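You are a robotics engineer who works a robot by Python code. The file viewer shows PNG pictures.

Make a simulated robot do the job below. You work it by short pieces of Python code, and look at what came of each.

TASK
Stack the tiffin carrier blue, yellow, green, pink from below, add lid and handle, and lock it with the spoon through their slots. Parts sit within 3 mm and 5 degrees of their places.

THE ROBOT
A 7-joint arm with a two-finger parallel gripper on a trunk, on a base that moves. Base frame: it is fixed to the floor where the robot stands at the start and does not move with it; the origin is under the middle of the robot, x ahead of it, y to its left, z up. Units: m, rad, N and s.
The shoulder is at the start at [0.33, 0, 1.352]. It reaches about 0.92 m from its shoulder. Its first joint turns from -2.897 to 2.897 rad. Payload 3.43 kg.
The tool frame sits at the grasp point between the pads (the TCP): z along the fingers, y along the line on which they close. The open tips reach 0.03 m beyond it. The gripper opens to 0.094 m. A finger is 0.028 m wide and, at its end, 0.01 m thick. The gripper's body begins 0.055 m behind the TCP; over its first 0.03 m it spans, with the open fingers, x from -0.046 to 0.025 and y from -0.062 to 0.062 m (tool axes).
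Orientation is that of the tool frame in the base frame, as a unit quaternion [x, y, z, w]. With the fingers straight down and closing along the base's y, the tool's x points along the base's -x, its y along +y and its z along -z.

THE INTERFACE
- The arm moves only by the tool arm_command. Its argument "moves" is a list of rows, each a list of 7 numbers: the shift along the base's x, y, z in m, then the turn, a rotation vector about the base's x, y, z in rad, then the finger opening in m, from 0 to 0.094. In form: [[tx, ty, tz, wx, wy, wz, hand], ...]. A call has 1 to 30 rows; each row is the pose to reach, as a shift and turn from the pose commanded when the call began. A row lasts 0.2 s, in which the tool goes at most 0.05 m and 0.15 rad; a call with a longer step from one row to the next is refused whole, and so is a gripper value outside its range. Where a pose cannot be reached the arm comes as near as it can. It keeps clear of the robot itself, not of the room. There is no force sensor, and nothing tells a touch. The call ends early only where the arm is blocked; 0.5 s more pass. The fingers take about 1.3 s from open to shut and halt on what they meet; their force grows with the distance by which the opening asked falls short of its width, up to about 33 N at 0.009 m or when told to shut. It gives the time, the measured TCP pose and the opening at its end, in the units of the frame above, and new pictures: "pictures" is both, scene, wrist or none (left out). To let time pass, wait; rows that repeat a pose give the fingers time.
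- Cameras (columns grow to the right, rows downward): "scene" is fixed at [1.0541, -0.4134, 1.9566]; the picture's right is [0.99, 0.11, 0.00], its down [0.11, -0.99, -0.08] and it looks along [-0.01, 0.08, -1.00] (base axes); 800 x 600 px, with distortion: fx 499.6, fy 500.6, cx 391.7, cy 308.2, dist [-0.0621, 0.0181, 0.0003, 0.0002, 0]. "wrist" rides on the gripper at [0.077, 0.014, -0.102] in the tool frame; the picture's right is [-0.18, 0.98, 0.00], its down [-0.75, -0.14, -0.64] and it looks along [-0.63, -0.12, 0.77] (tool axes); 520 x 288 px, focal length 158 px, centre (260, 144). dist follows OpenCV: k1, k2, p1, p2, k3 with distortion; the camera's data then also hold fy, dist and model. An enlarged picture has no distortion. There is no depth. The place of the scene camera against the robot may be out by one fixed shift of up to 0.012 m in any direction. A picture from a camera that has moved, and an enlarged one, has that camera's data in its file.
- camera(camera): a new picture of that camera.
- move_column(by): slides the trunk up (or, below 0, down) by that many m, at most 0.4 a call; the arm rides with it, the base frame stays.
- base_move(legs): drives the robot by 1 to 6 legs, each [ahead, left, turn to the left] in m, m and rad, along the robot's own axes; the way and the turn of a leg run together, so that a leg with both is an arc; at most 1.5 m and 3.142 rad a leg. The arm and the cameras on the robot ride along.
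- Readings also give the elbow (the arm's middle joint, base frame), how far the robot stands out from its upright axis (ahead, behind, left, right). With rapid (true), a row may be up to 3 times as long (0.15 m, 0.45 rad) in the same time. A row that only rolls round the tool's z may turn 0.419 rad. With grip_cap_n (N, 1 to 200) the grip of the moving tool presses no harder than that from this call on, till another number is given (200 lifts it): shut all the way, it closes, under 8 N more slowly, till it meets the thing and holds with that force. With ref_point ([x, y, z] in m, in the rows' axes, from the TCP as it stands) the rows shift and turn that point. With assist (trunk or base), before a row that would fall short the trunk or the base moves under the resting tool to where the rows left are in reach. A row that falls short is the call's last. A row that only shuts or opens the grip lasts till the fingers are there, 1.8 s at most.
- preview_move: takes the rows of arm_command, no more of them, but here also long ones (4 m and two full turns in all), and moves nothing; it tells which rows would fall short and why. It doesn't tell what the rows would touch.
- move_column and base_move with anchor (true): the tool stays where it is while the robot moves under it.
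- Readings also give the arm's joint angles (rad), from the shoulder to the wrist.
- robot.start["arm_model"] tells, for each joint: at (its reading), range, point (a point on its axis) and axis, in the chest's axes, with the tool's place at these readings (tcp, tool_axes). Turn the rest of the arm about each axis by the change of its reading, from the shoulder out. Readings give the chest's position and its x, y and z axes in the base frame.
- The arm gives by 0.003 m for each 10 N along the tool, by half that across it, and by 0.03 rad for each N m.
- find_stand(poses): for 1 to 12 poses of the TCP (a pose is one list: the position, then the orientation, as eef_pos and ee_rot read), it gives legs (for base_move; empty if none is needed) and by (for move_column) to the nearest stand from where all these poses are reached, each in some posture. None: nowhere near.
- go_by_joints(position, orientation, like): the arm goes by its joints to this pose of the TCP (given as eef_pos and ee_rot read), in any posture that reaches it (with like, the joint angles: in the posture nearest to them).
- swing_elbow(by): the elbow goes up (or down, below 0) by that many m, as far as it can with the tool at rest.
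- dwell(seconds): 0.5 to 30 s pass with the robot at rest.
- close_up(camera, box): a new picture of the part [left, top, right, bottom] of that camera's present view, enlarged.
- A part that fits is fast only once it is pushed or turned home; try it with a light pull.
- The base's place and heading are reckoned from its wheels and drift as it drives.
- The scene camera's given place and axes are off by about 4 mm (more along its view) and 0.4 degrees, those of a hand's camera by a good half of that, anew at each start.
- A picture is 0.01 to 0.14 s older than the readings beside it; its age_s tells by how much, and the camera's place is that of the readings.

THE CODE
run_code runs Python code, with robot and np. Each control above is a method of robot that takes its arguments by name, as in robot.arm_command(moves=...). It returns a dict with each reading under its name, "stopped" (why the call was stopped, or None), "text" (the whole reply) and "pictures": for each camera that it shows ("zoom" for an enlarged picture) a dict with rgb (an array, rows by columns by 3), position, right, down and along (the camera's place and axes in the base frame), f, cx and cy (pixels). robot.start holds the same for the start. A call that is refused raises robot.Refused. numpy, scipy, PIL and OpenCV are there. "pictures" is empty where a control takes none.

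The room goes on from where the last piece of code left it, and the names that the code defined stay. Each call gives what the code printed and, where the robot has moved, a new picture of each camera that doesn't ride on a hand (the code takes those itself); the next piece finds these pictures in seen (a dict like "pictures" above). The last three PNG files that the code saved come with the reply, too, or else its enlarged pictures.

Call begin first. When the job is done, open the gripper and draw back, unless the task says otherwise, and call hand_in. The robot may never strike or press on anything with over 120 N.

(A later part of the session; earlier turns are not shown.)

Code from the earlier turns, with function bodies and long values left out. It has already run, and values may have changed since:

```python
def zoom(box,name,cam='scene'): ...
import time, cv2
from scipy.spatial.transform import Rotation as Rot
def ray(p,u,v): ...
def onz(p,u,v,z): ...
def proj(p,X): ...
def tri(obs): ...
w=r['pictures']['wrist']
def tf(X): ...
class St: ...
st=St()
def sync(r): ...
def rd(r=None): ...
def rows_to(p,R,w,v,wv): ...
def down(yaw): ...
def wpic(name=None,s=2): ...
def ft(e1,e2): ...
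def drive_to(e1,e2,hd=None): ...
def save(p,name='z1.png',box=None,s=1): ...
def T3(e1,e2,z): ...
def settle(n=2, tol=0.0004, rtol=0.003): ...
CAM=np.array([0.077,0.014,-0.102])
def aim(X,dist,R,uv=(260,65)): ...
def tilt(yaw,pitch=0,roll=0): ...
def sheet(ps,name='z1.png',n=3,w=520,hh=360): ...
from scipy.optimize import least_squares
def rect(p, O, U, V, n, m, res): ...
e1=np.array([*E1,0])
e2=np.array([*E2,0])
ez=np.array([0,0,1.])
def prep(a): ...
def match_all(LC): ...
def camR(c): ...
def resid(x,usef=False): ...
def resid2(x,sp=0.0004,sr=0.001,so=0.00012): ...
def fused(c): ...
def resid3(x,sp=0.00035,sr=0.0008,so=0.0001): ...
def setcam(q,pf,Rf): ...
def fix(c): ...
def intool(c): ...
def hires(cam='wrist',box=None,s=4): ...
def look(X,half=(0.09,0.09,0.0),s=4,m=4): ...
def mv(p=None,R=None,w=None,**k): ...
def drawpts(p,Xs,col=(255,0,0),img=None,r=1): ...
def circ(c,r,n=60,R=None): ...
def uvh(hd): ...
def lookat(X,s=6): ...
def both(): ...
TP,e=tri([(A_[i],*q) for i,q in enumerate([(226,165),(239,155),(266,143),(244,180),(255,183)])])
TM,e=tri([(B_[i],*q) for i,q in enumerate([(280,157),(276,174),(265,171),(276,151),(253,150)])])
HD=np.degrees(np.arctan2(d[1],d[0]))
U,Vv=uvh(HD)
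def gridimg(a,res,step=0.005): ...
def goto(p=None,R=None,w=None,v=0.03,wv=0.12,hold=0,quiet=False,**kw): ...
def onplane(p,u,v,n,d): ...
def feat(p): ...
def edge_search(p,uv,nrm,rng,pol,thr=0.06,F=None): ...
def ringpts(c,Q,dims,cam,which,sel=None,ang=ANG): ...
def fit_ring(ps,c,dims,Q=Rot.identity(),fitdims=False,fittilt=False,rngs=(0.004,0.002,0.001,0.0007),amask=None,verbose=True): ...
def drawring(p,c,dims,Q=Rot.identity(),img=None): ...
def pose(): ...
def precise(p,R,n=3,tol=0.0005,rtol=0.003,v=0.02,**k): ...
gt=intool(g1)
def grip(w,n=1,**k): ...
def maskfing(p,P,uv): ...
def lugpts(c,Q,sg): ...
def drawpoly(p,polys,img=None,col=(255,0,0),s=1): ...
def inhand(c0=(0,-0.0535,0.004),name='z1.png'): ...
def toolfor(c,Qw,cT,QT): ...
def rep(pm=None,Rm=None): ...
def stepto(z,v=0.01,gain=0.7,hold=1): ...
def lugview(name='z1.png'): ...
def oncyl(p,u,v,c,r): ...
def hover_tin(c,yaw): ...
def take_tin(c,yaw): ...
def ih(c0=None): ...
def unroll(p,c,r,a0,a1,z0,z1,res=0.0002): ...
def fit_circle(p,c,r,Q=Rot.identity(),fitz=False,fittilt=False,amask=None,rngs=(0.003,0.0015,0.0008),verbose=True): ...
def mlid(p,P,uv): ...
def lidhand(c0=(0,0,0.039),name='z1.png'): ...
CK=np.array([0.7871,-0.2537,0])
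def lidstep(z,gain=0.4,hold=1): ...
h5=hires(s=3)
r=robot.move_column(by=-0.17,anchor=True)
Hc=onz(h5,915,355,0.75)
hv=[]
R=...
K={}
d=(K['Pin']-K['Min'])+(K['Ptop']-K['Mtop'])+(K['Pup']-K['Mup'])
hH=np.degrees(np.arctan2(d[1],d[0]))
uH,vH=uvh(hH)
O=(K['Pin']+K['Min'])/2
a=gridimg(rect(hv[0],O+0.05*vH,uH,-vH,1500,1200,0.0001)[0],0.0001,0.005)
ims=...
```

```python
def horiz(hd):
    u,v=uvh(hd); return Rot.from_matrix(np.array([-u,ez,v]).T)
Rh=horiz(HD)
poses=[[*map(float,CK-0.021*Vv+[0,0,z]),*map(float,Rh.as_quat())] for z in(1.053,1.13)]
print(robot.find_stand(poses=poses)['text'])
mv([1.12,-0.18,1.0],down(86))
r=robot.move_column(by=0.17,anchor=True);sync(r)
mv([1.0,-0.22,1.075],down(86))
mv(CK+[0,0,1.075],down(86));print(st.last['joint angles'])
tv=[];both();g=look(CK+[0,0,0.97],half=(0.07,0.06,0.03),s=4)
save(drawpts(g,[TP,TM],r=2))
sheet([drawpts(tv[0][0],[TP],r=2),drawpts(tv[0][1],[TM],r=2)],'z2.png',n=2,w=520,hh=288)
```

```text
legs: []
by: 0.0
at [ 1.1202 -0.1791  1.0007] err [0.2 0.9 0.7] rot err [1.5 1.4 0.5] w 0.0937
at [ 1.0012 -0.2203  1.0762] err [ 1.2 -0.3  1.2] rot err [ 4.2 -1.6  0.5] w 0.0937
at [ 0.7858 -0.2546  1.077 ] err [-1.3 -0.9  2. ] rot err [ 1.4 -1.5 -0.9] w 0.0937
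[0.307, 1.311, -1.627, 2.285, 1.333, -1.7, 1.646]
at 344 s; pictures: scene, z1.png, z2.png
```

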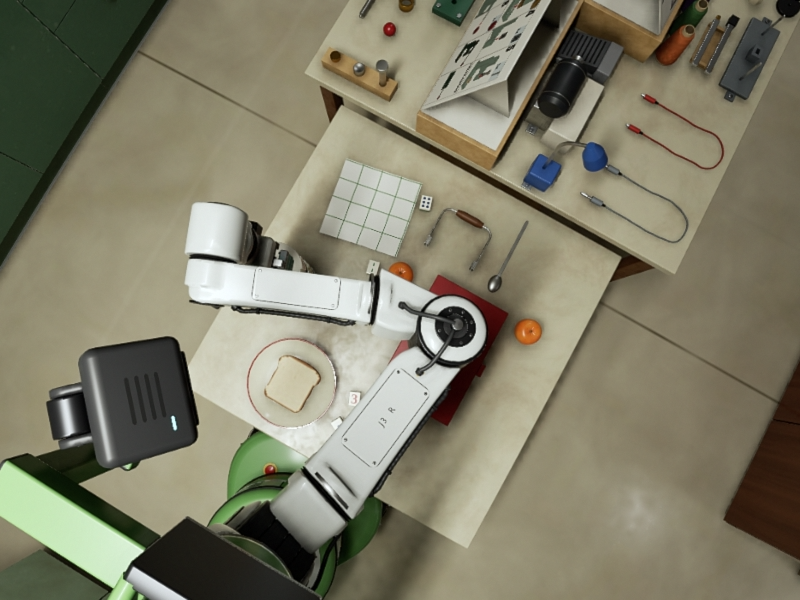

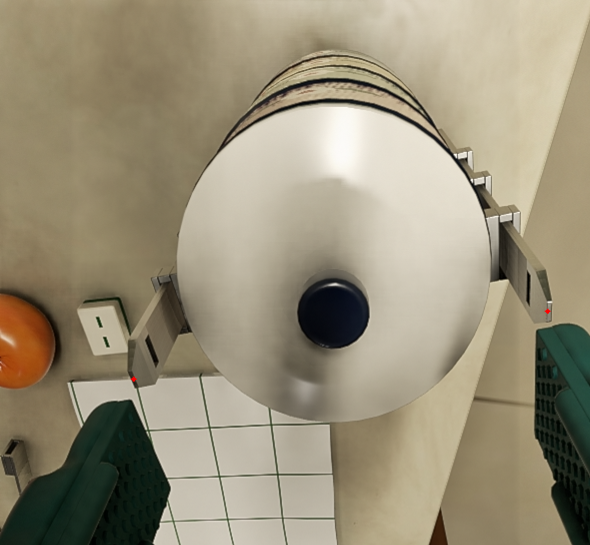

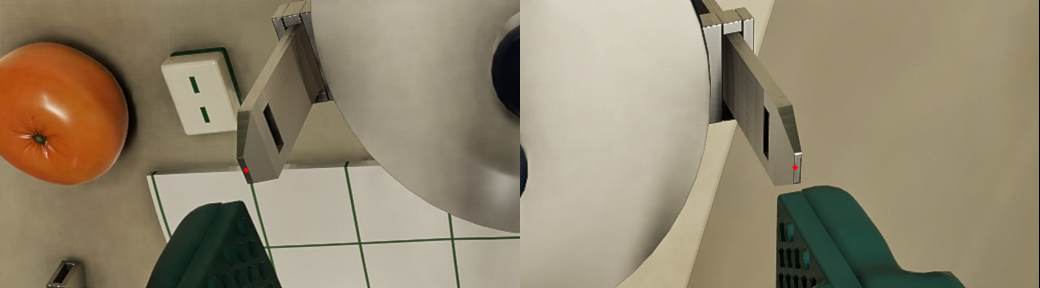

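```python
for yaw,du,dv,z in [(130,0.0,0.0,1.06),(176,0.01,0.0,1.06),(60,0.0,0.0,1.06)]:
    mv(CK+du*U+dv*Vv+[0,0,z],down(yaw)); both()
sheet([drawpts(a,[TP],r=1.2) for a,b in tv]+[drawpts(b,[TM],r=1.2) for a,b in tv],n=4,w=390,hh=288)
def crop2(p,X,n=130):
    u,v=proj(p,X)[0]; im=drawpts(p,[X],r=0.8)
    M=np.array([[3,0,195-3*(u-0.5)],[0,3,195-3*(v-0.5)]]);return cv2.warpAffine(im,M,(390,390),flags=cv2.INTER_CUBIC)
sheet([crop2(a,TP) for a,b in tv]+[crop2(b,TM) for a,b in tv],n=4,w=390,hh=390)
```

```text
at [ 0.7874 -0.2524  1.0612] err [0.3 1.3 1.2] rot err [ 1.8 -0.8 -1. ] w 0.0937
at [ 0.7968 -0.2554  1.0606] err [-0.3 -0.9  0.6] rot err [-3.9  2.1 -2.2] w 0.0937
at [ 0.7862 -0.2538  1.0613] err [-0.9 -0.1  1.3] rot err [-5.2 -3.   0. ] w 0.0937
at 352 s; pictures: scene, z1.png
```

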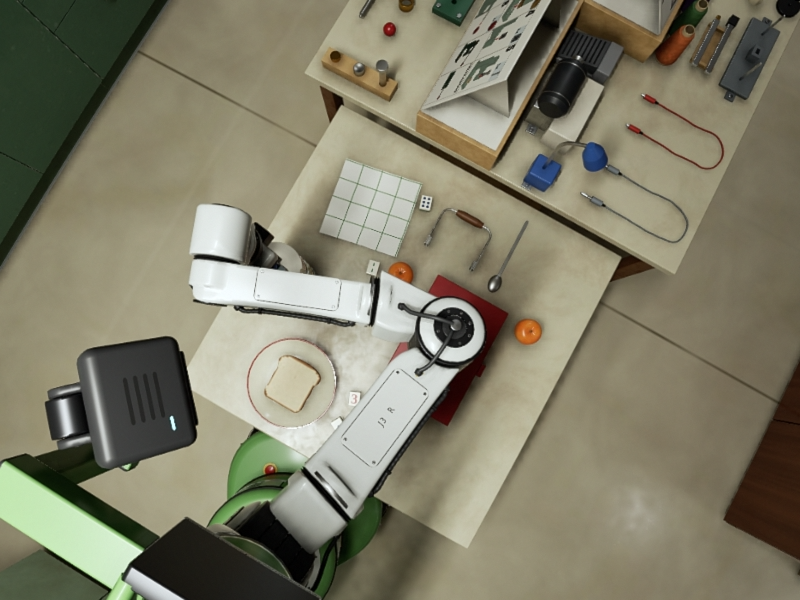

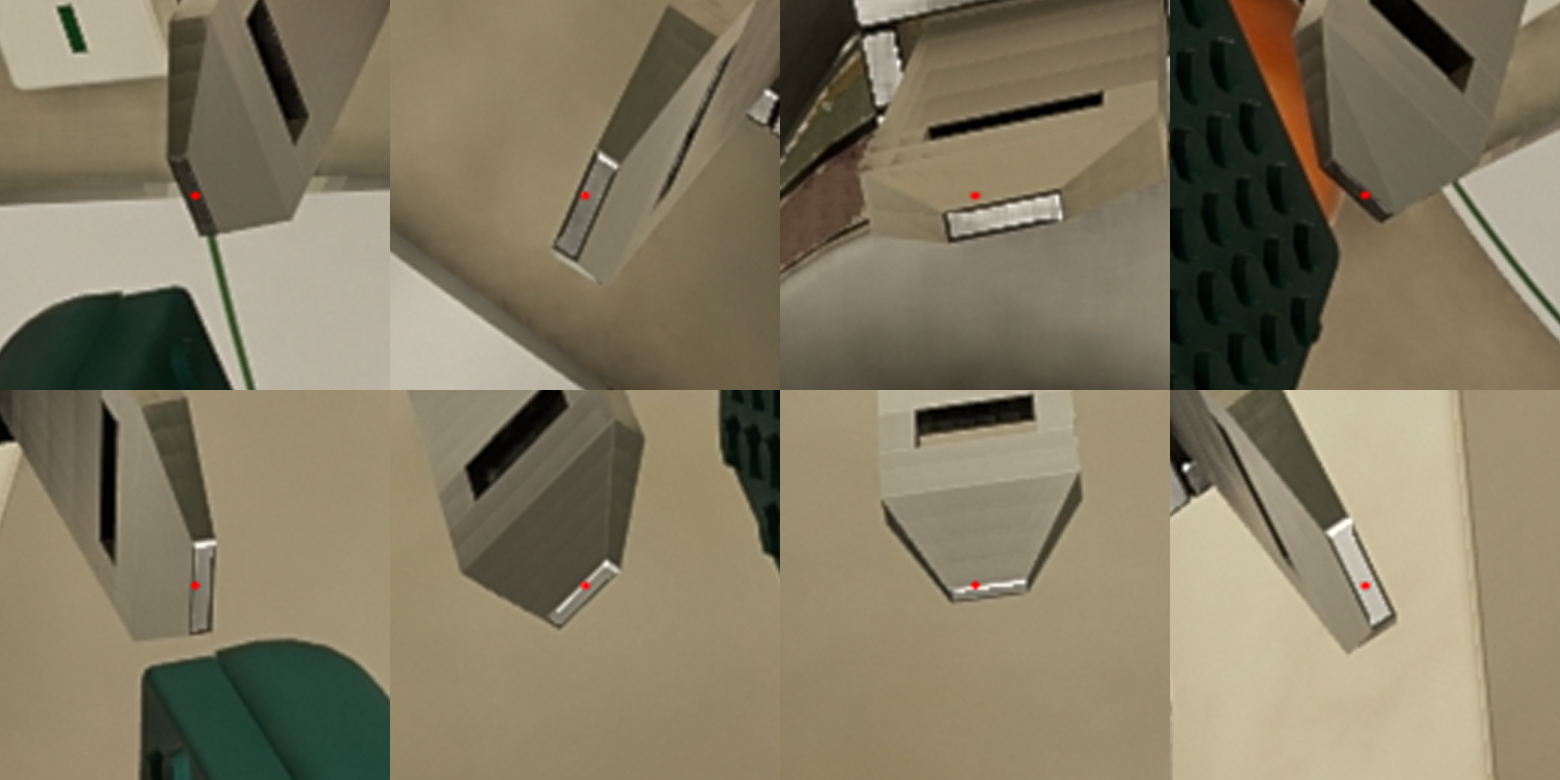

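```python
def fromcrop(p,X,q): return (p,*(proj(p,X)[0]+(np.array(q)-195)/3))
TP2,e=tri([fromcrop(a,TP,q) for (a,b),q in zip(tv,[(193,197),(196,206),(224,215),(187,190)])]);print(TP2,e,TP)
TM2,e=tri([fromcrop(b,TM,q) for (a,b),q in zip(tv,[(202,197),(196,205),(210,201),(192,184)])]);print(TM2,e,TM)
d=TP2-TM2;print(np.linalg.norm(d),np.degrees(np.arctan2(d[1],d[0])),(TP2+TM2)/2)
mv([0.85,-0.24,1.11],down(50))
mv([1.10,-0.17,1.08],down(-22.3));print(st.last['joint angles'],st.last['elbow'])
def pv(seq):
    rows=[]
    for p,R in seq:
        rows.append([*map(float,np.array(p)-st.p),*map(float,(R*st.R.inv()).as_rotvec()),float(st.w)])
    print(robot.preview_move(moves=rows)['text'])
Rh=horiz(HD)
pv([([1.10,-0.12,1.13],horiz(-22.3)),([0.95,-0.2,1.14],Rh),(CK-0.021*Vv+[0,0,1.14],Rh),(CK-0.021*Vv+[0,0,1.053],Rh),(CK-0.08*Vv+[0,0,1.053],Rh)])
```

```text
[ 0.8484 -0.26    1.0062] [0.0002, 0.0007, 0.0004, 0.0005] [ 0.8493 -0.259   1.0042]
[ 0.7249 -0.2498  1.0058] [0.0003, 0.0007, 0.0005, 0.0004] [ 0.7248 -0.2491  1.0045]
0.1239349082849795 -4.714751627677332 [ 0.7867 -0.2549  1.006 ]
at [ 0.8492 -0.2395  1.1126] err [-0.8  0.5  2.6] rot err [3.6 1.7 2.8] w 0.0937
at [ 1.1    -0.1694  1.0792] err [ 0.   0.6 -0.8] rot err [-0.4 -2.  -1.3] w 0.0937
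[0.805, 1.321, -1.541, 1.913, 1.342, -1.681, 2.66] [1.2355, -0.4861, 1.2557]
would fall short: row 4, 5 (row 4: joint 3, 7 at its end (1 is at the shoulder); short by 0.015 m and 0.0 rad; another posture of the arm reaches the last pose; with assist the robot looks for a place from which the rows are in reach)
at 356 s; pictures: scene
```

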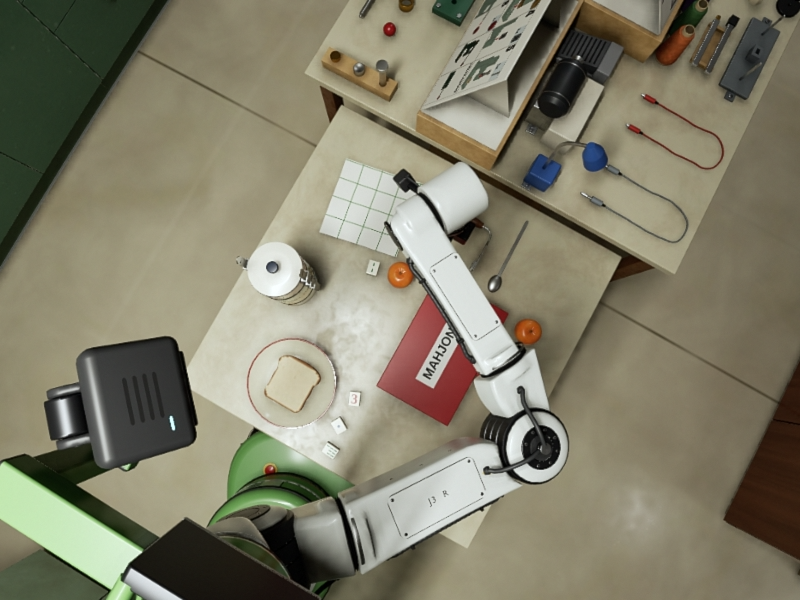

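```python
AM=robot.start['arm_model'];q0=np.array(AM['at']);RG=np.array(AM['range']);PT=np.array(AM['point']);AX=np.array(AM['axis']);AX/=np.linalg.norm(AX,axis=1)[:,None]
def fk(q,chest=None):
    cp,cA=chest or (np.array(st.last['chest position']),np.array(st.last['chest axes']).T)
    Rm=np.eye(3);t=np.zeros(3);pts=[]
    for i in range(7):
        pts.append(Rm@PT[i]+t)
        Ri=Rot.from_rotvec(AX[i]*(q[i]-q0[i])).as_matrix()
        t=Rm@(PT[i]-Ri@PT[i])+t;Rm=Rm@Ri
    return cp+cA@(Rm@np.array(AM['tcp'])+t),Rot.from_matrix(cA@Rm@np.array(AM['tool_axes']).T),cp+np.array(pts)@cA.T
p_,R_,_=fk(st.last['joint angles']);print(p_-rd()[0],(R_*rd()[1].inv()).magnitude())
def ik(p,R,qi,chest=None,wc=0.003):
    mid=RG.mean(1);hw=(RG[:,1]-RG[:,0])/2
    def f(q):
        a,b,_=fk(q,chest);return np.r_[a-p,0.3*(b*R.inv()).as_rotvec(),wc*((q-mid)/hw)**4]
    s=least_squares(f,np.clip(qi,RG[:,0]+1e-3,RG[:,1]-1e-3),bounds=(RG[:,0],RG[:,1]),max_nfev=60)
    return s.x,np.linalg.norm(s.fun[:6])
rng=np.random.default_rng(0)
def sols(p,R,chest=None,n=25):
    out=[]
    for i in range(n):
        q,e=ik(p,R,rng.uniform(RG[:,0],RG[:,1]),chest)
        if e<0.002 and all(np.abs(q-o).max()>0.3 for o in out): out.append(q)
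    for q in out: print(q.round(2),'margin %.2f'%np.minimum(q-RG[:,0],RG[:,1]-q).min(),'elbow',fk(q,chest)[2][3].round(2))
    return out
print('place');a=sols(CK-0.021*Vv+[0,0,1.06],Rh)
print('place high');a=sols(CK-0.021*Vv+[0,0,1.14],Rh)
Gh=O+0.108*vH
ch=(np.array(st.last['chest position'])-[0,0,0.17],np.array(st.last['chest axes']).T)
print('pick');a=sols(np.array([Gh[0],Gh[1],0.772]),down(-22.3),ch)
```

```text
[ 0.0004 -0.001   0.0006] 0.0017906280461764742
place
[-0.95 -0.41  0.01  2.45  2.14  0.76 -0.72] margin 0.11 elbow [ 0.97 -0.75  0.99]
[-2.37  1.09  2.38  2.07 -1.58  0.51  2.38] margin 0.19 elbow [ 0.61 -0.75  1.15]
[ 0.19 -0.66 -0.59  2.16 -2.46  0.02 -2.6 ] margin 0.40 elbow [ 0.78 -0.81  1.04]
[ 0.5   0.85 -2.44  2.1  -1.04 -1.73 -2.98] margin 0.02 elbow [ 1.1  -0.47  1.08]
[-0.6  -0.44 -0.21  2.44  2.22  0.61 -0.84] margin 0.12 elbow [ 0.93 -0.77  1.  ]
[-0.39 -0.43 -0.48  2.07 -1.56 -0.51  2.91] margin 0.10 elbow [ 0.89 -0.78  1.  ]
[ 0.46 -0.86 -1.    2.27 -0.12 -0.12  1.  ] margin 0.30 elbow [ 0.69 -0.8   1.09]
[ 0.44 -0.82 -0.95  2.14 -0.78 -0.    1.72] margin 0.33 elbow [ 0.7  -0.8   1.08]
[-2.68  0.86  2.14  2.27 -0.12 -0.12  1.  ] margin 0.18 elbow [ 0.69 -0.8   1.09]
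[-2.43  1.09  2.24  2.43  0.82 -0.49 -0.02] margin 0.13 elbow [ 0.62 -0.77  1.15]
place high
[-2.65  0.86  1.97  2.39 -0.49 -0.29  1.26] margin 0.18 elbow [ 0.68 -0.8   1.09]
[ 0.23 -0.6  -1.03  2.29 -1.1  -0.39  2.1 ] margin 0.27 elbow [ 0.77 -0.79  1.03]
[-0.89 -0.28 -0.23  2.28 -1.23 -0.87  2.55] margin 0.29 elbow [ 0.94 -0.72  0.98]
[ 0.9   0.5  -2.38  2.29 -1.14 -1.36  2.81] margin 0.18 elbow [ 1.05 -0.59  1.01]
[ 0.45 -0.81 -0.76  2.37 -2.57  0.29 -2.65] margin 0.19 elbow [ 0.71 -0.8   1.07]
[-0.03 -0.49 -0.57  2.57  2.71  0.55 -1.46] margin 0.00 elbow [ 0.84 -0.78  1.01]
[ 0.29  1.07 -2.36  2.32 -0.84 -1.99 -3.  ] margin 0.00 elbow [ 1.09 -0.39  1.15]
[ 0.68 -1.06 -0.84  2.29 -2.01  0.41  2.84] margin 0.09 elbow [ 0.62 -0.78  1.15]
pick
[-2.82 -1.1   1.95  0.83  0.98 -1.5   2.  ] margin 0.05 elbow [ 1.11 -0.38  1.02]
[-0.16  1.09  0.47  0.44 -0.42 -1.49  1.53] margin 0.40 elbow [ 1.01 -0.32  1.04]
[ 0.38  1.2  -1.49  0.87  1.24 -1.39  2.07] margin 0.61 elbow [ 1.13 -0.38  1.05]
[-0.2   1.18  0.95  0.34 -0.87 -1.4   1.48] margin 0.31 elbow [ 1.01 -0.31  1.06]
[-0.31  1.27  1.65  0.88  1.75  1.32 -2.18] margin 0.69 elbow [ 0.98 -0.3   1.07]
[-0.09  1.03  0.14  0.52 -0.12 -1.55  1.59] margin 0.45 elbow [ 1.02 -0.33  1.02]
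at 356 s; pictures: none, as the robot has not moved
```

```python
cA=np.array(st.last['chest axes']).T;cp=np.array(st.last['chest position'])
for d1,d2,dz in[(0,0,0.06),(0.12,-0.06,0),(0.18,-0.06,0),(0.18,-0.06,-0.1)]:
    ch=(cp+d1*e1+d2*e2+[0,0,dz],cA);print(d1,d2,dz)
    for z in(1.14,1.053):
        q,e=ik(CK-0.021*Vv+[0,0,z],Rh,[0.6,0.85,-2.2,2.1,2.1,1.6,0.1],ch);P=fk(q,ch)[2]
        print('  ',q.round(2),round(e,4),'margin %.2f'%np.minimum(q-RG[:,0],RG[:,1]-q).min(),'elbow',P[3].round(2),'wrist',P[5].round(2))
```

```text
0 0 0.06
   [ 0.81  0.69 -2.26  2.5   2.15  1.51 -0.39] 0.0001 margin 0.07 elbow [ 1.1  -0.55  1.11] wrist [ 0.77 -0.48  1.14]
   [ 0.76  0.71 -2.39  2.28  2.04  1.52 -0.13] 0.0 margin 0.17 elbow [ 1.1  -0.54  1.11] wrist [ 0.77 -0.48  1.05]
0.12 -0.06 0
   [ 0.01  0.12 -1.04  2.27  2.29  1.05 -0.91] 0.0 margin 0.30 elbow [ 0.99 -0.68  0.98] wrist [ 0.77 -0.48  1.14]
   [ 0.57  0.2  -1.73  2.11  2.12  1.04 -0.58] 0.0 margin 0.46 elbow [ 1.03 -0.69  0.98] wrist [ 0.77 -0.48  1.05]
0.18 -0.06 0
   [-0.43  0.26 -0.74  2.11  2.21  1.14 -0.81] 0.0 margin 0.46 elbow [ 1.02 -0.66  1.  ] wrist [ 0.77 -0.48  1.14]
   [-0.23  0.19 -0.97  1.95  2.06  1.04 -0.57] 0.0 margin 0.62 elbow [ 1.04 -0.68  0.99] wrist [ 0.77 -0.48  1.05]
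0.18 -0.06 -0.1
   [-0.71  0.39 -0.4   2.22  2.34  1.27 -1.06] 0.0 margin 0.35 elbow [ 0.99 -0.62  0.92] wrist [ 0.77 -0.48  1.14]
   [-0.46  0.27 -0.7   2.12  2.23  1.16 -0.84] 0.0 margin 0.44 elbow [ 1.02 -0.65  0.9 ] wrist [ 0.77 -0.48  1.05]
at 356 s; pictures: none, as the robot has not moved
```

```python
TP,TM=(TP+TP2)/2,(TM+TM2)/2
mv([1.15,-0.12,0.95],down(hH),w=0.045)
r=robot.move_column(by=-0.17,anchor=True);sync(r);st.off[:]=0;st.roff[:]=0
Gh=O+0.108*vH+0.004*uH;Gh[2]=0
mv(Gh+[0,0,0.85],down(hH));print(st.last['joint angles'],st.last['elbow'])
precise(Gh+[0,0,0.805],down(hH),n=1)
g=hires(box=[90,10,320,190],s=4)
def hmodel():
    L=[]
    for s in(1,-1):
        for y in(0.0117,-0.0117):
            L.append(np.array([[s*0.058,y,0],[s*0.0672,y,0],[s*0.0672,y,0.069],[s*0.0648,y,0.069],[s*0.0648,y,0.02],[s*0.058,y,0.02]]))
    L.append(np.array([[-0.0365,0,0.108],[0.0365,0,0.108]]))
    return L
# handle frame: x along grip, z along legs toward the grip
QH=Rot.from_matrix(np.array([uH,-ez,vH]).T)*Rot.from_euler('x',-1.8,degrees=True); OH=np.array([O[0],O[1],0.7524])
print(OH+QH.apply([0,0,0.108]))
save(drawpoly(g,[OH+QH.apply(P) for P in hmodel()]))
```

```text
at [ 1.1502 -0.1193  0.952 ] err [0.2 0.7 2. ] rot err [-5.9  1.2 -3.6] w 0.0445
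at [ 1.1939 -0.0483  0.8493] err [ 0.4 -0.6 -0.7] rot err [ 1.6 -2.3  6.6] w 0.0445
[0.473, 1.344, -1.548, 1.072, 1.356, -1.484, 2.166] [1.1646, -0.3863, 1.0917]
precise [ 1.193  -0.0492  0.8061] err mm [-0.5 -1.5  1.1] mrad [-0.5  6.1 -3.6] it 1 w 0.0445
[ 1.1898 -0.0463  0.749 ]
at 364 s; pictures: scene, z1.png
```

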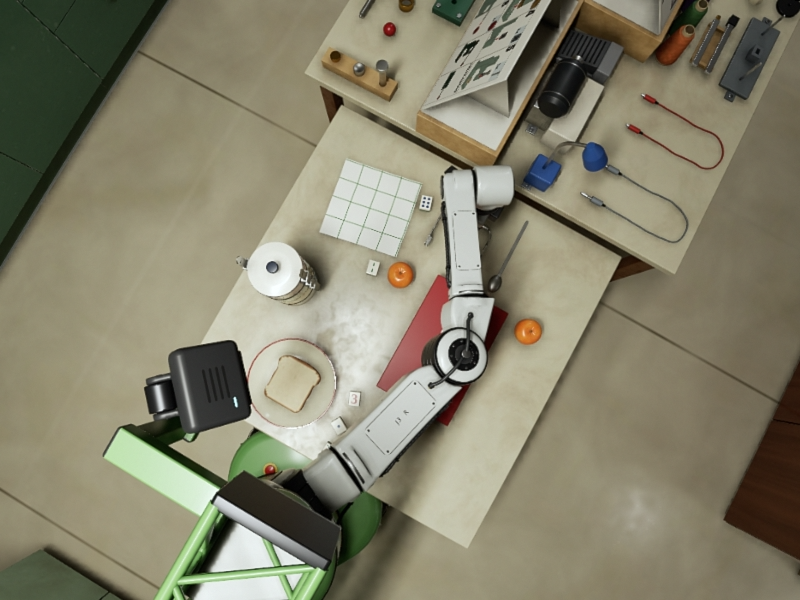

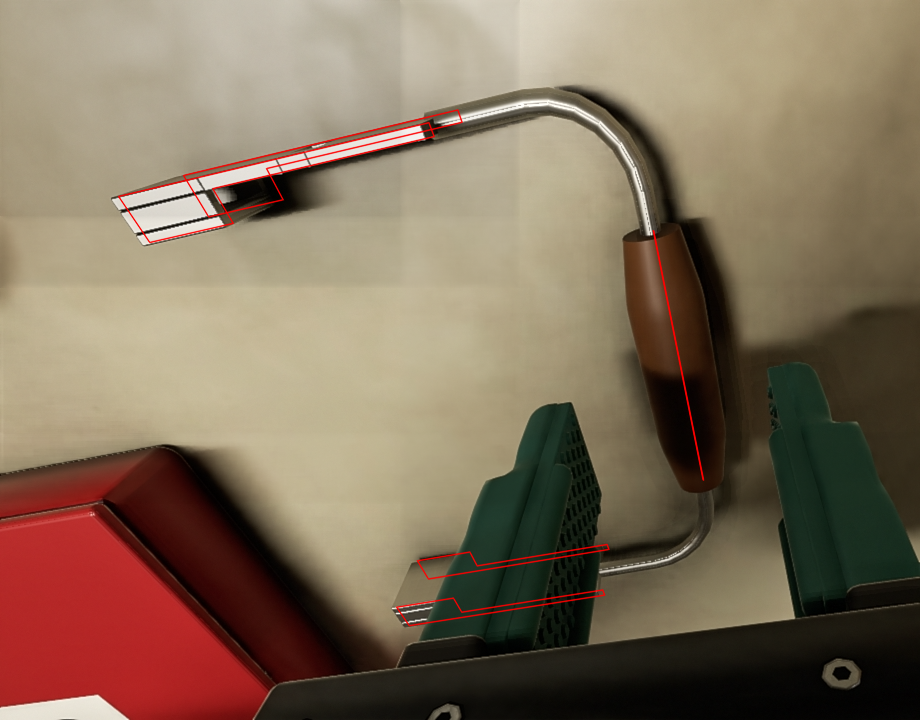

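```python
precise(Gh+[0,0,0.785],down(hH),n=1,v=0.008)
precise(Gh+[0,0,0.7725],down(hH),n=2,v=0.005)
ga=hires(box=[90,20,320,190],s=4)
grip(0.0,3);st.last=robot.dwell(seconds=1.0)
gb=hires(box=[90,20,320,190],s=4)
mv(st.p+[0,0,0.005],v=0.003);mv(st.p+[0,0,0.015],v=0.005)
gc=hires(box=[90,20,320,190],s=4)
save(drawpoly(ga,[OH+QH.apply(P) for P in hmodel()]),'z1.png');save(gb,'z2.png');save(gc,'z3.png')
```

```text
precise [ 1.1934 -0.0475  0.7847] err mm [-0.1  0.2 -0.3] mrad [ 1.4 -3.8 -1.9] it 1 w 0.0445
precise [ 1.1933 -0.0479  0.7727] err mm [-0.2 -0.2  0.2] mrad [-4.5  1.9  3.6] it 2 w 0.0445
width 0.0186 None [1.1939, -0.0469, 0.7732]
at [ 1.1954 -0.0455  0.7776] err [ 0.9  1.5 -1. ] rot err [ 0.5 -1.6  4.5] w 0.0186
at [ 1.1942 -0.048   0.7927] err [-0.3 -1.  -0.9] rot err [ 0.5 -1.6  4.5] w 0.0186
at 373 s; pictures: scene, z1.png, z2.png, z3.png
```

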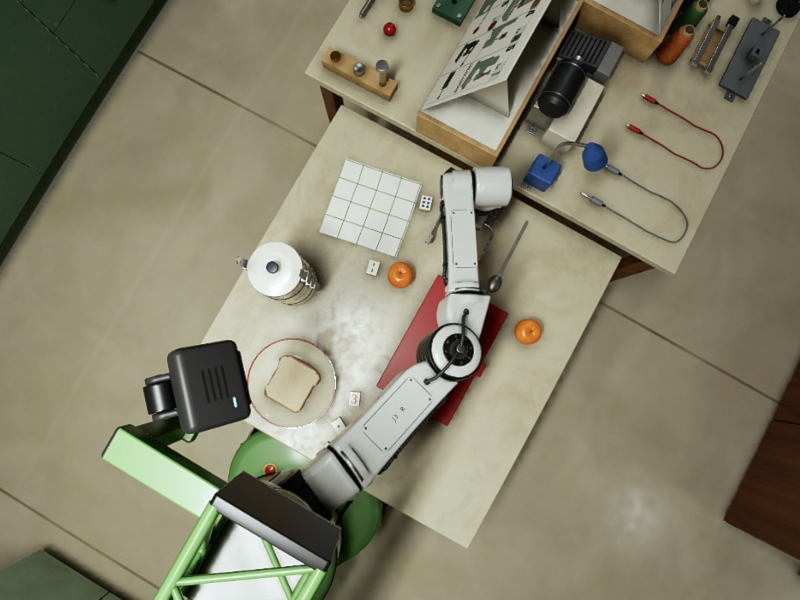

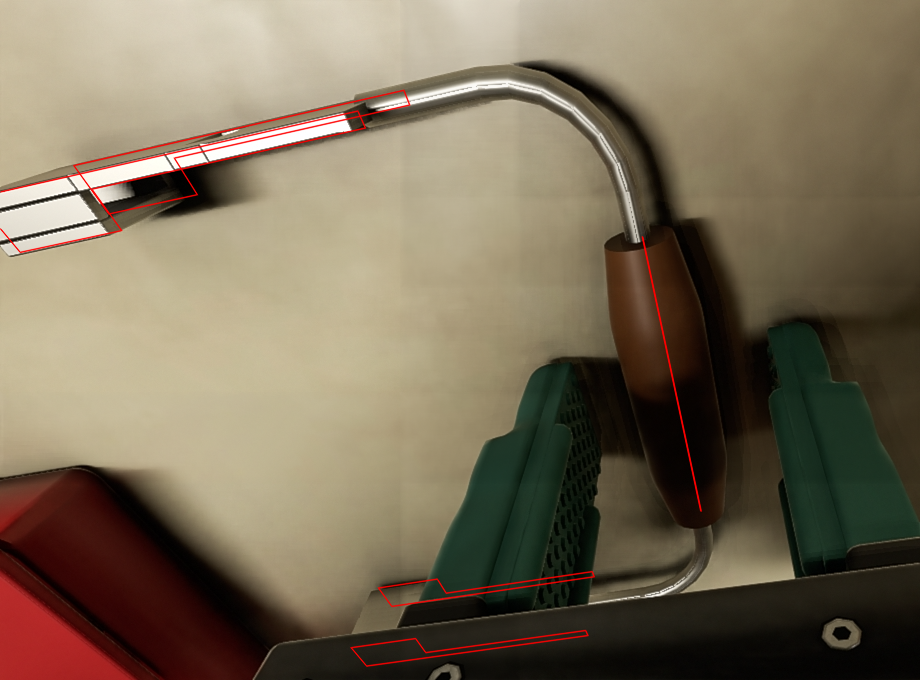

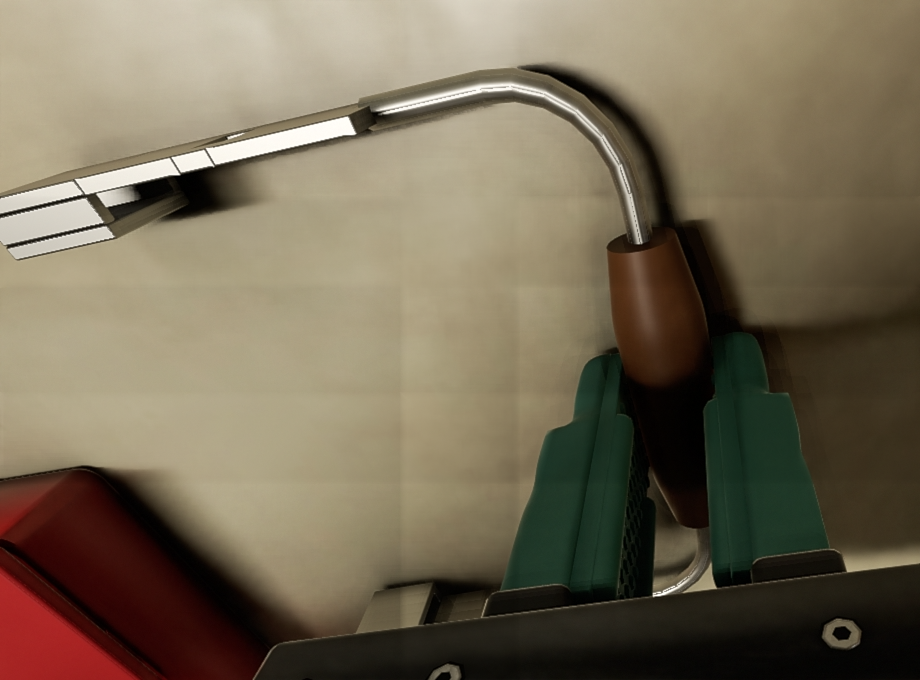

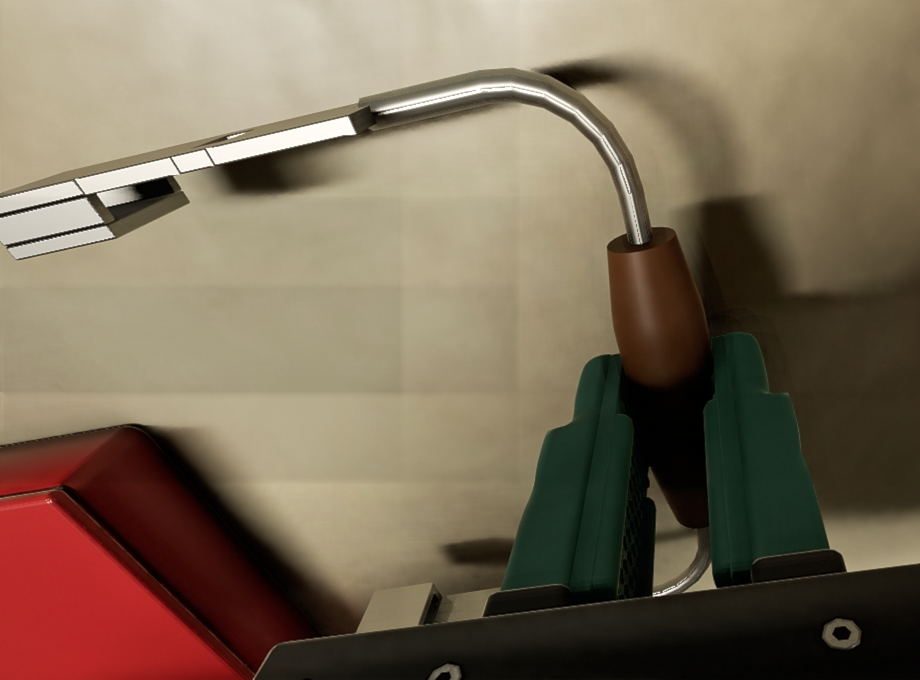

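```python
mv(st.p+[0,0,0.04],v=0.01)
mv([1.15,-0.13,0.92],v=0.02)
gn=intool(hires(box=[75,35,200,98],s=6)); gf=intool(hires(box=[165,140,275,188],s=6))
save(gn,'z1.png',s=2);save(gf,'z2.png',s=2);print(gn['rgb'].shape,gf['rgb'].shape,st.last['width'])
```

```text
at [ 1.1934 -0.0469  0.8316] err [-1.1  0.1 -2. ] rot err [ 0.5 -1.6  4.5] w 0.0186
at [ 1.1505 -0.1307  0.9196] err [ 0.5 -0.7 -0.4] rot err [ 0.5 -1.6  4.5] w 0.0186
(378, 749, 3) (288, 659, 3) 0.0186
at 377 s; pictures: scene, z1.png, z2.png
```

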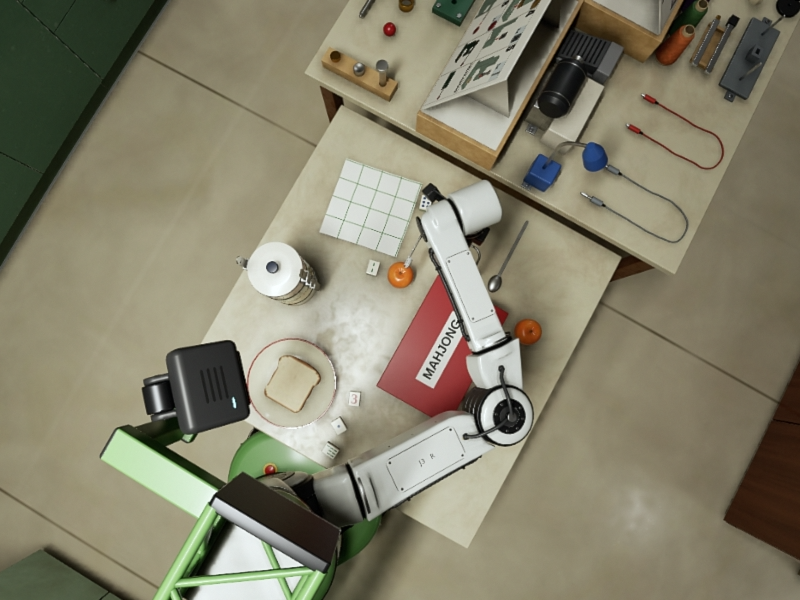

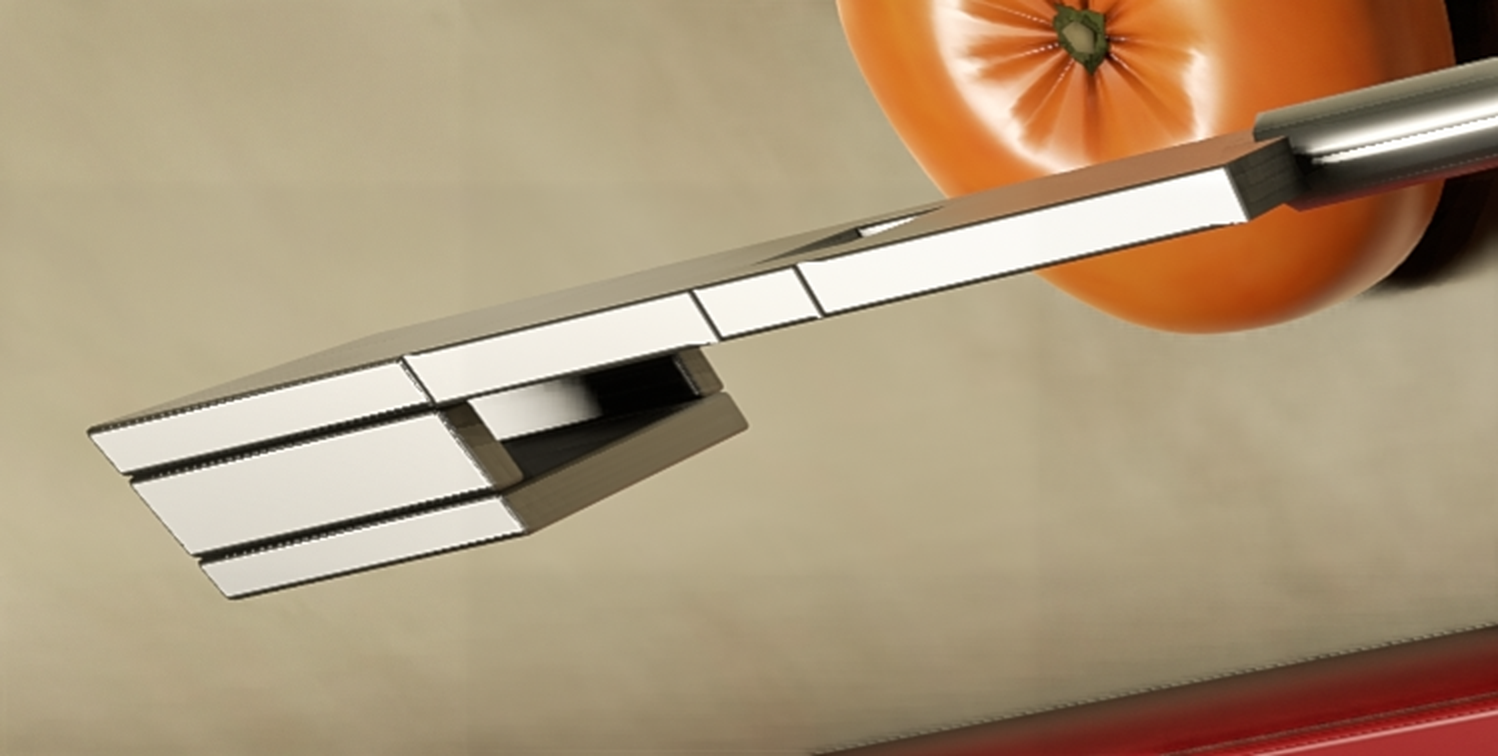

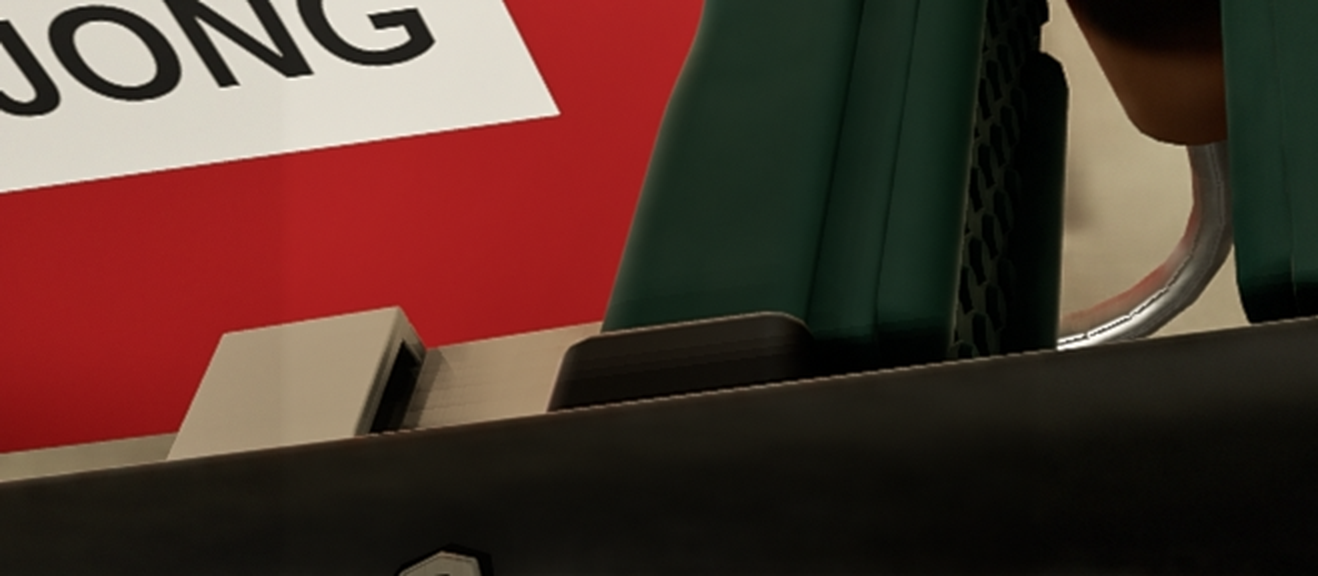

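```python
def hp(d):
    xi,xo,xp,w_,zs,zt,s0,s1=d
    near=[(-xo,-w_,0),(-xi,-w_,0),(-xi,-w_,zs),(-xo,-w_,zs),(-xo,-w_,zt),(-xp,-w_,zt),(-xo,-w_,s0),(-xo,-w_,s1),(-xi,w_,zs),(-xo,w_,0)]
    far=[(xi,w_,0),(xi,w_,zs),(xp,w_,zs)]
    tab=dict(Pin=(xi,-w_,0),Pup=(xi,-w_,zs),Ptop=(xo,-w_,zt),Pout=(xo,-w_,0),Mout=(-xo,-w_,0),Min=(-xi,-w_,0),Mup=(-xi,-w_,zs),Mtop=(-xo,-w_,zt))
    return np.array(near),np.array(far),tab
on=np.array([(86,429),(229,601),(527,535),(401,356),(1228,164),(1250,222),(691,290),(796,264),(750,426),(383,332)])/2
of=np.array([(223,333),(399,305),(428,349)])/2
d0=np.array([0.0578,0.067,0.0646,0.0115,0.02,0.069,0.0373,0.0434])
QHt0=ga['tR'].inv()*QH; OHt0=ga['tR'].inv().apply(OH-ga['tp'])
def rs(x):
    o=OHt0+x[:3];Q=Rot.from_rotvec(x[3:6])*QHt0;d=d0+x[6:14];n,f,tab=hp(d)
    r1=(proj(gn,o+Q.apply(n))-on).ravel()/1.0; r2=(proj(gf,o+Q.apply(f))-of).ravel()/1.0
    o2=OH+x[14:17];Q2=Rot.from_rotvec(x[17:20])*QH
    r3=np.concatenate([(o2+Q2.apply(tab[k])-K[k])/0.0004 for k in tab])
    return np.r_[r1,r2,r3,x[6:14]/0.001]
s=least_squares(rs,np.zeros(20),x_scale=0.001);x=s.x
OHt=OHt0+x[:3];QHt=Rot.from_rotvec(x[3:6])*QHt0;dH=d0+x[6:14]
print(OHt,QHt.as_matrix().T,dH,'grip in tool',OHt+QHt.apply([0,0,0.108]));print(s.fun[:26].round(1));print(np.sqrt(np.diag(np.linalg.inv(s.jac.T@s.jac)))[:6]);print(OHt0,QHt0.as_matrix().T)
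```

```text
[ 0.0034 -0.1092  0.0205] [[-1.      0.0004 -0.0025]
 [-0.0026 -0.0344  0.9994]
 [ 0.0003  0.9994  0.0344]] [0.0578 0.0674 0.0648 0.0116 0.0197 0.0688 0.0375 0.0438] grip in tool [ 0.0035 -0.0012  0.0242]
[-0.1  0.4  0.3 -0.8  0.6 -0.8 -1.   0.6 -0.7  0.5  0.8 -0.6 -0.1 -0.3
  0.1  0.5  1.2 -0.2 -0.8  0.7  0.8  0.  -0.1  0.2 -0.9 -0.2]
[0.0002 0.0003 0.0003 0.0062 0.0018 0.0012]
[ 0.0043 -0.1076  0.0208] [[-1.     -0.0036 -0.0001]
 [ 0.     -0.0266  0.9996]
 [-0.0036  0.9996  0.0266]]
at 377 s; pictures: none, as the robot has not moved
```

```python
r=robot.move_column(by=0.17);sync(r);print(r['eef_pos'])
r=drive_to(0.38,-0.335)
r=drive_to(0.56,-0.335)
st.off[:]=0;st.roff[:]=0
dd=TP-TM;HD=np.degrees(np.arctan2(dd[1],dd[0]));U,Vv=uvh(HD);CB=(TP+TM)/2;CB[2]=0;print(HD,CB)
QW=Rot.from_euler('z',HD,degrees=True)
p,R=toolfor(CB+[0,0,1.04],QW,OHt,QHt);print(p)
p1=p+0.25*U+0.05*Vv
q,e=ik(p1,R,[0.5,0.3,-1.4,2.1,2.2,1.05,-0.8]);print(p1,q,e,st.last['joint angles'])
qa=np.array(st.last['joint angles'])
for t in np.linspace(0,1,9):
    a,b,P=fk(qa+(q-qa)*t);print(a.round(2),(a+b.apply(OHt)).round(2),P[3].round(2))
```

```text
[1.1514, -0.1319, 1.0904]
None [0.7623, -1.0134, 1.18] [ 0.3775 -0.341 ] [1.1319, -0.184, 1.0907] [0.954, 0.45, 0.33, 0.32]
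None [0.9392, -1.0795, 1.175] [ 0.5662 -0.3327] [1.3081, -0.2531, 1.0891] [0.954, 0.45, 0.301, 0.325]
-4.6383802942507595 [ 0.7869 -0.2545  0.    ]
[ 0.7884 -0.2789  1.1484]
[ 1.0416 -0.2493  1.1484] [ 0.7935  0.8526 -1.7071  2.3302  2.6465  1.1594 -0.4095] 5.518598175813893e-05 [0.744, 1.377, -1.508, 1.674, 1.388, -1.656, 2.48]
[ 1.31 -0.25  1.09] [ 1.26 -0.35  1.07] [ 1.38 -0.59  1.28]
[ 1.2  -0.23  1.07] [ 1.19 -0.33  1.03] [ 1.38 -0.59  1.25]
[ 1.1  -0.22  1.08] [ 1.1  -0.31  1.01] [ 1.37 -0.6   1.23]
[ 1.03 -0.21  1.12] [ 1.02 -0.27  1.03] [ 1.37 -0.6   1.2 ]
[ 0.99 -0.21  1.16] [ 0.96 -0.23  1.06] [ 1.36 -0.61  1.18]
[ 0.99 -0.21  1.2 ] [ 0.94 -0.2   1.1 ] [ 1.35 -0.61  1.16]
[ 1.   -0.21  1.21] [ 0.96 -0.17  1.12] [ 1.34 -0.62  1.14]
[ 1.02 -0.22  1.19] [ 1.   -0.18  1.09] [ 1.32 -0.63  1.12]
[ 1.04 -0.25  1.15] [ 1.04 -0.22  1.04] [ 1.31 -0.64  1.1 ]
at 383 s; pictures: scene
```

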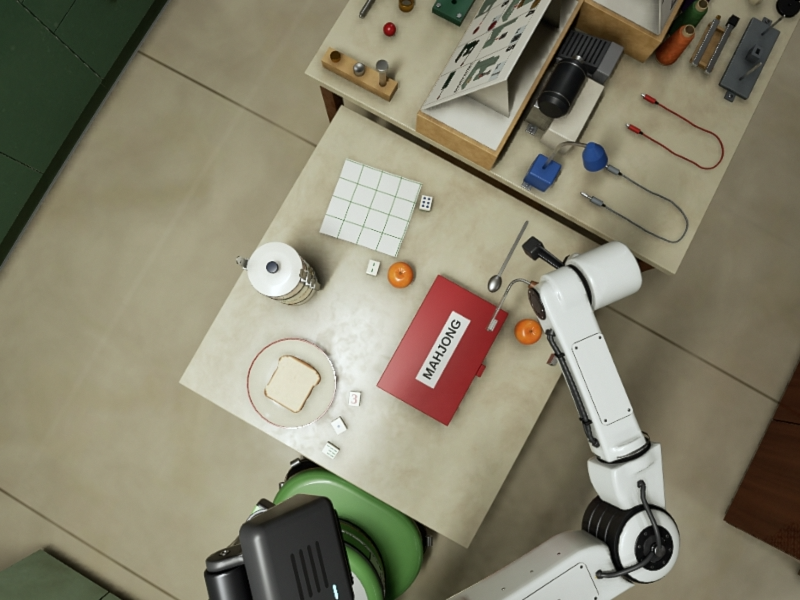

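```python
p1=p+0.32*U+0.08*Vv
q,e=ik(p1,R,[0.5,0.3,-1.4,2.1,2.2,1.05,-0.8],wc=0.01);print(p1,q,e)
r=robot.go_by_joints(position=[*map(float,p1)],orientation=[*map(float,R.as_quat())],like=[*map(float,q)]);sync(r);print(r['text'])
pv([(p+0.15*U,R),(p,R),(p-[0,0,0.097],R),(p-[0,0,0.097]-0.05*Vv,R)])
g=hires(s=3);gt=intool(g)
save(drawpts(g,[TP,TM],img=drawpoly(gt,[OHt+QHt.apply(P) for P in hmodel()]),r=2))
```

```text
[ 1.1138 -0.2251  1.1484] [ 0.8362  1.1446 -1.7799  2.2528  2.6982  1.1144 -0.1089] 0.0006188603333622507
Traceback (most recent call last):
  File "code78", line 3, in <module>
    r=robot.go_by_joints(position=[*map(float,p1)],orientation=[*map(float,R.as_quat())],like=[*map(float,q)]);sync(r);print(r['text'])
Refused: it found no way there; nothing moved
at 383 s; pictures: scene
```

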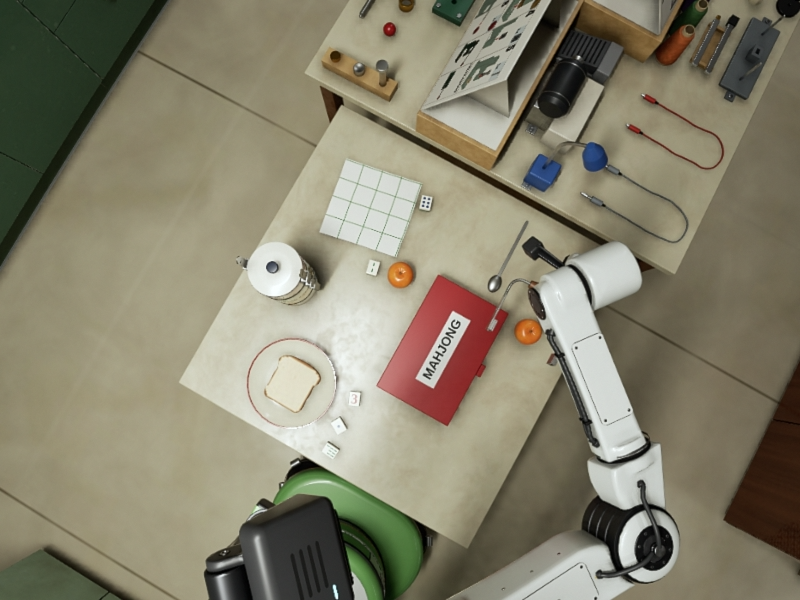

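```python
qa=np.array(st.last['joint angles'])
qb=q.copy()
def gobj(q):
    a,b,_=fk(q)
    r=robot.go_by_joints(position=[*map(float,a)],orientation=[*map(float,b.as_quat())],like=[*map(float,q)]);sync(r);print(r['stopped'],r['eef_pos'],r['joint angles'],r['width']);return r
for t in(0.35,0.8,1.0):
    qq=qa+(qb-qa)*t; qq[0]+=0.25*np.sin(np.pi*t); qq[1]+=0.05*np.sin(np.pi*t)
    a,b,P=fk(qq);print('plan',qq.round(2),a.round(2),(a+b.apply(OHt)).round(2))
    gobj(qq)
g=hires(s=3);gt=intool(g)
save(drawpts(g,[TP,TM],img=drawpoly(gt,[OHt+QHt.apply(P) for P in hmodel()]),r=2))
pv([(p+0.15*U,R),(p,R),(p-[0,0,0.097],R),(p-[0,0,0.097]-0.05*Vv,R)])
```

```text
plan [ 1.    1.34 -1.6   1.88  1.85 -0.69  1.57] [ 1.22 -0.22  1.12] [ 1.19 -0.29  1.04]
None [1.2159, -0.2219, 1.1231] [0.998, 1.29, -1.564, 1.874, 1.798, -0.742, 1.59] 0.0186
plan [ 0.96  1.22 -1.73  2.14  2.44  0.56  0.41] [ 1.15 -0.2   1.2 ] [ 1.12 -0.16  1.1 ]
Traceback (most recent call last):
  File "code79", line 9, in <module>
    gobj(qq)
    ~~~~^^^^
  File "code79", line 5, in gobj
    r=robot.go_by_joints(position=[*map(float,a)],orientation=[*map(float,b.as_quat())],like=[*map(float,q)]);sync(r);print(r['stopped'],r['eef_pos'],r['joint angles'],r['width']);return r
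Refused: it found no way there; nothing moved
at 385 s; pictures: scene
```

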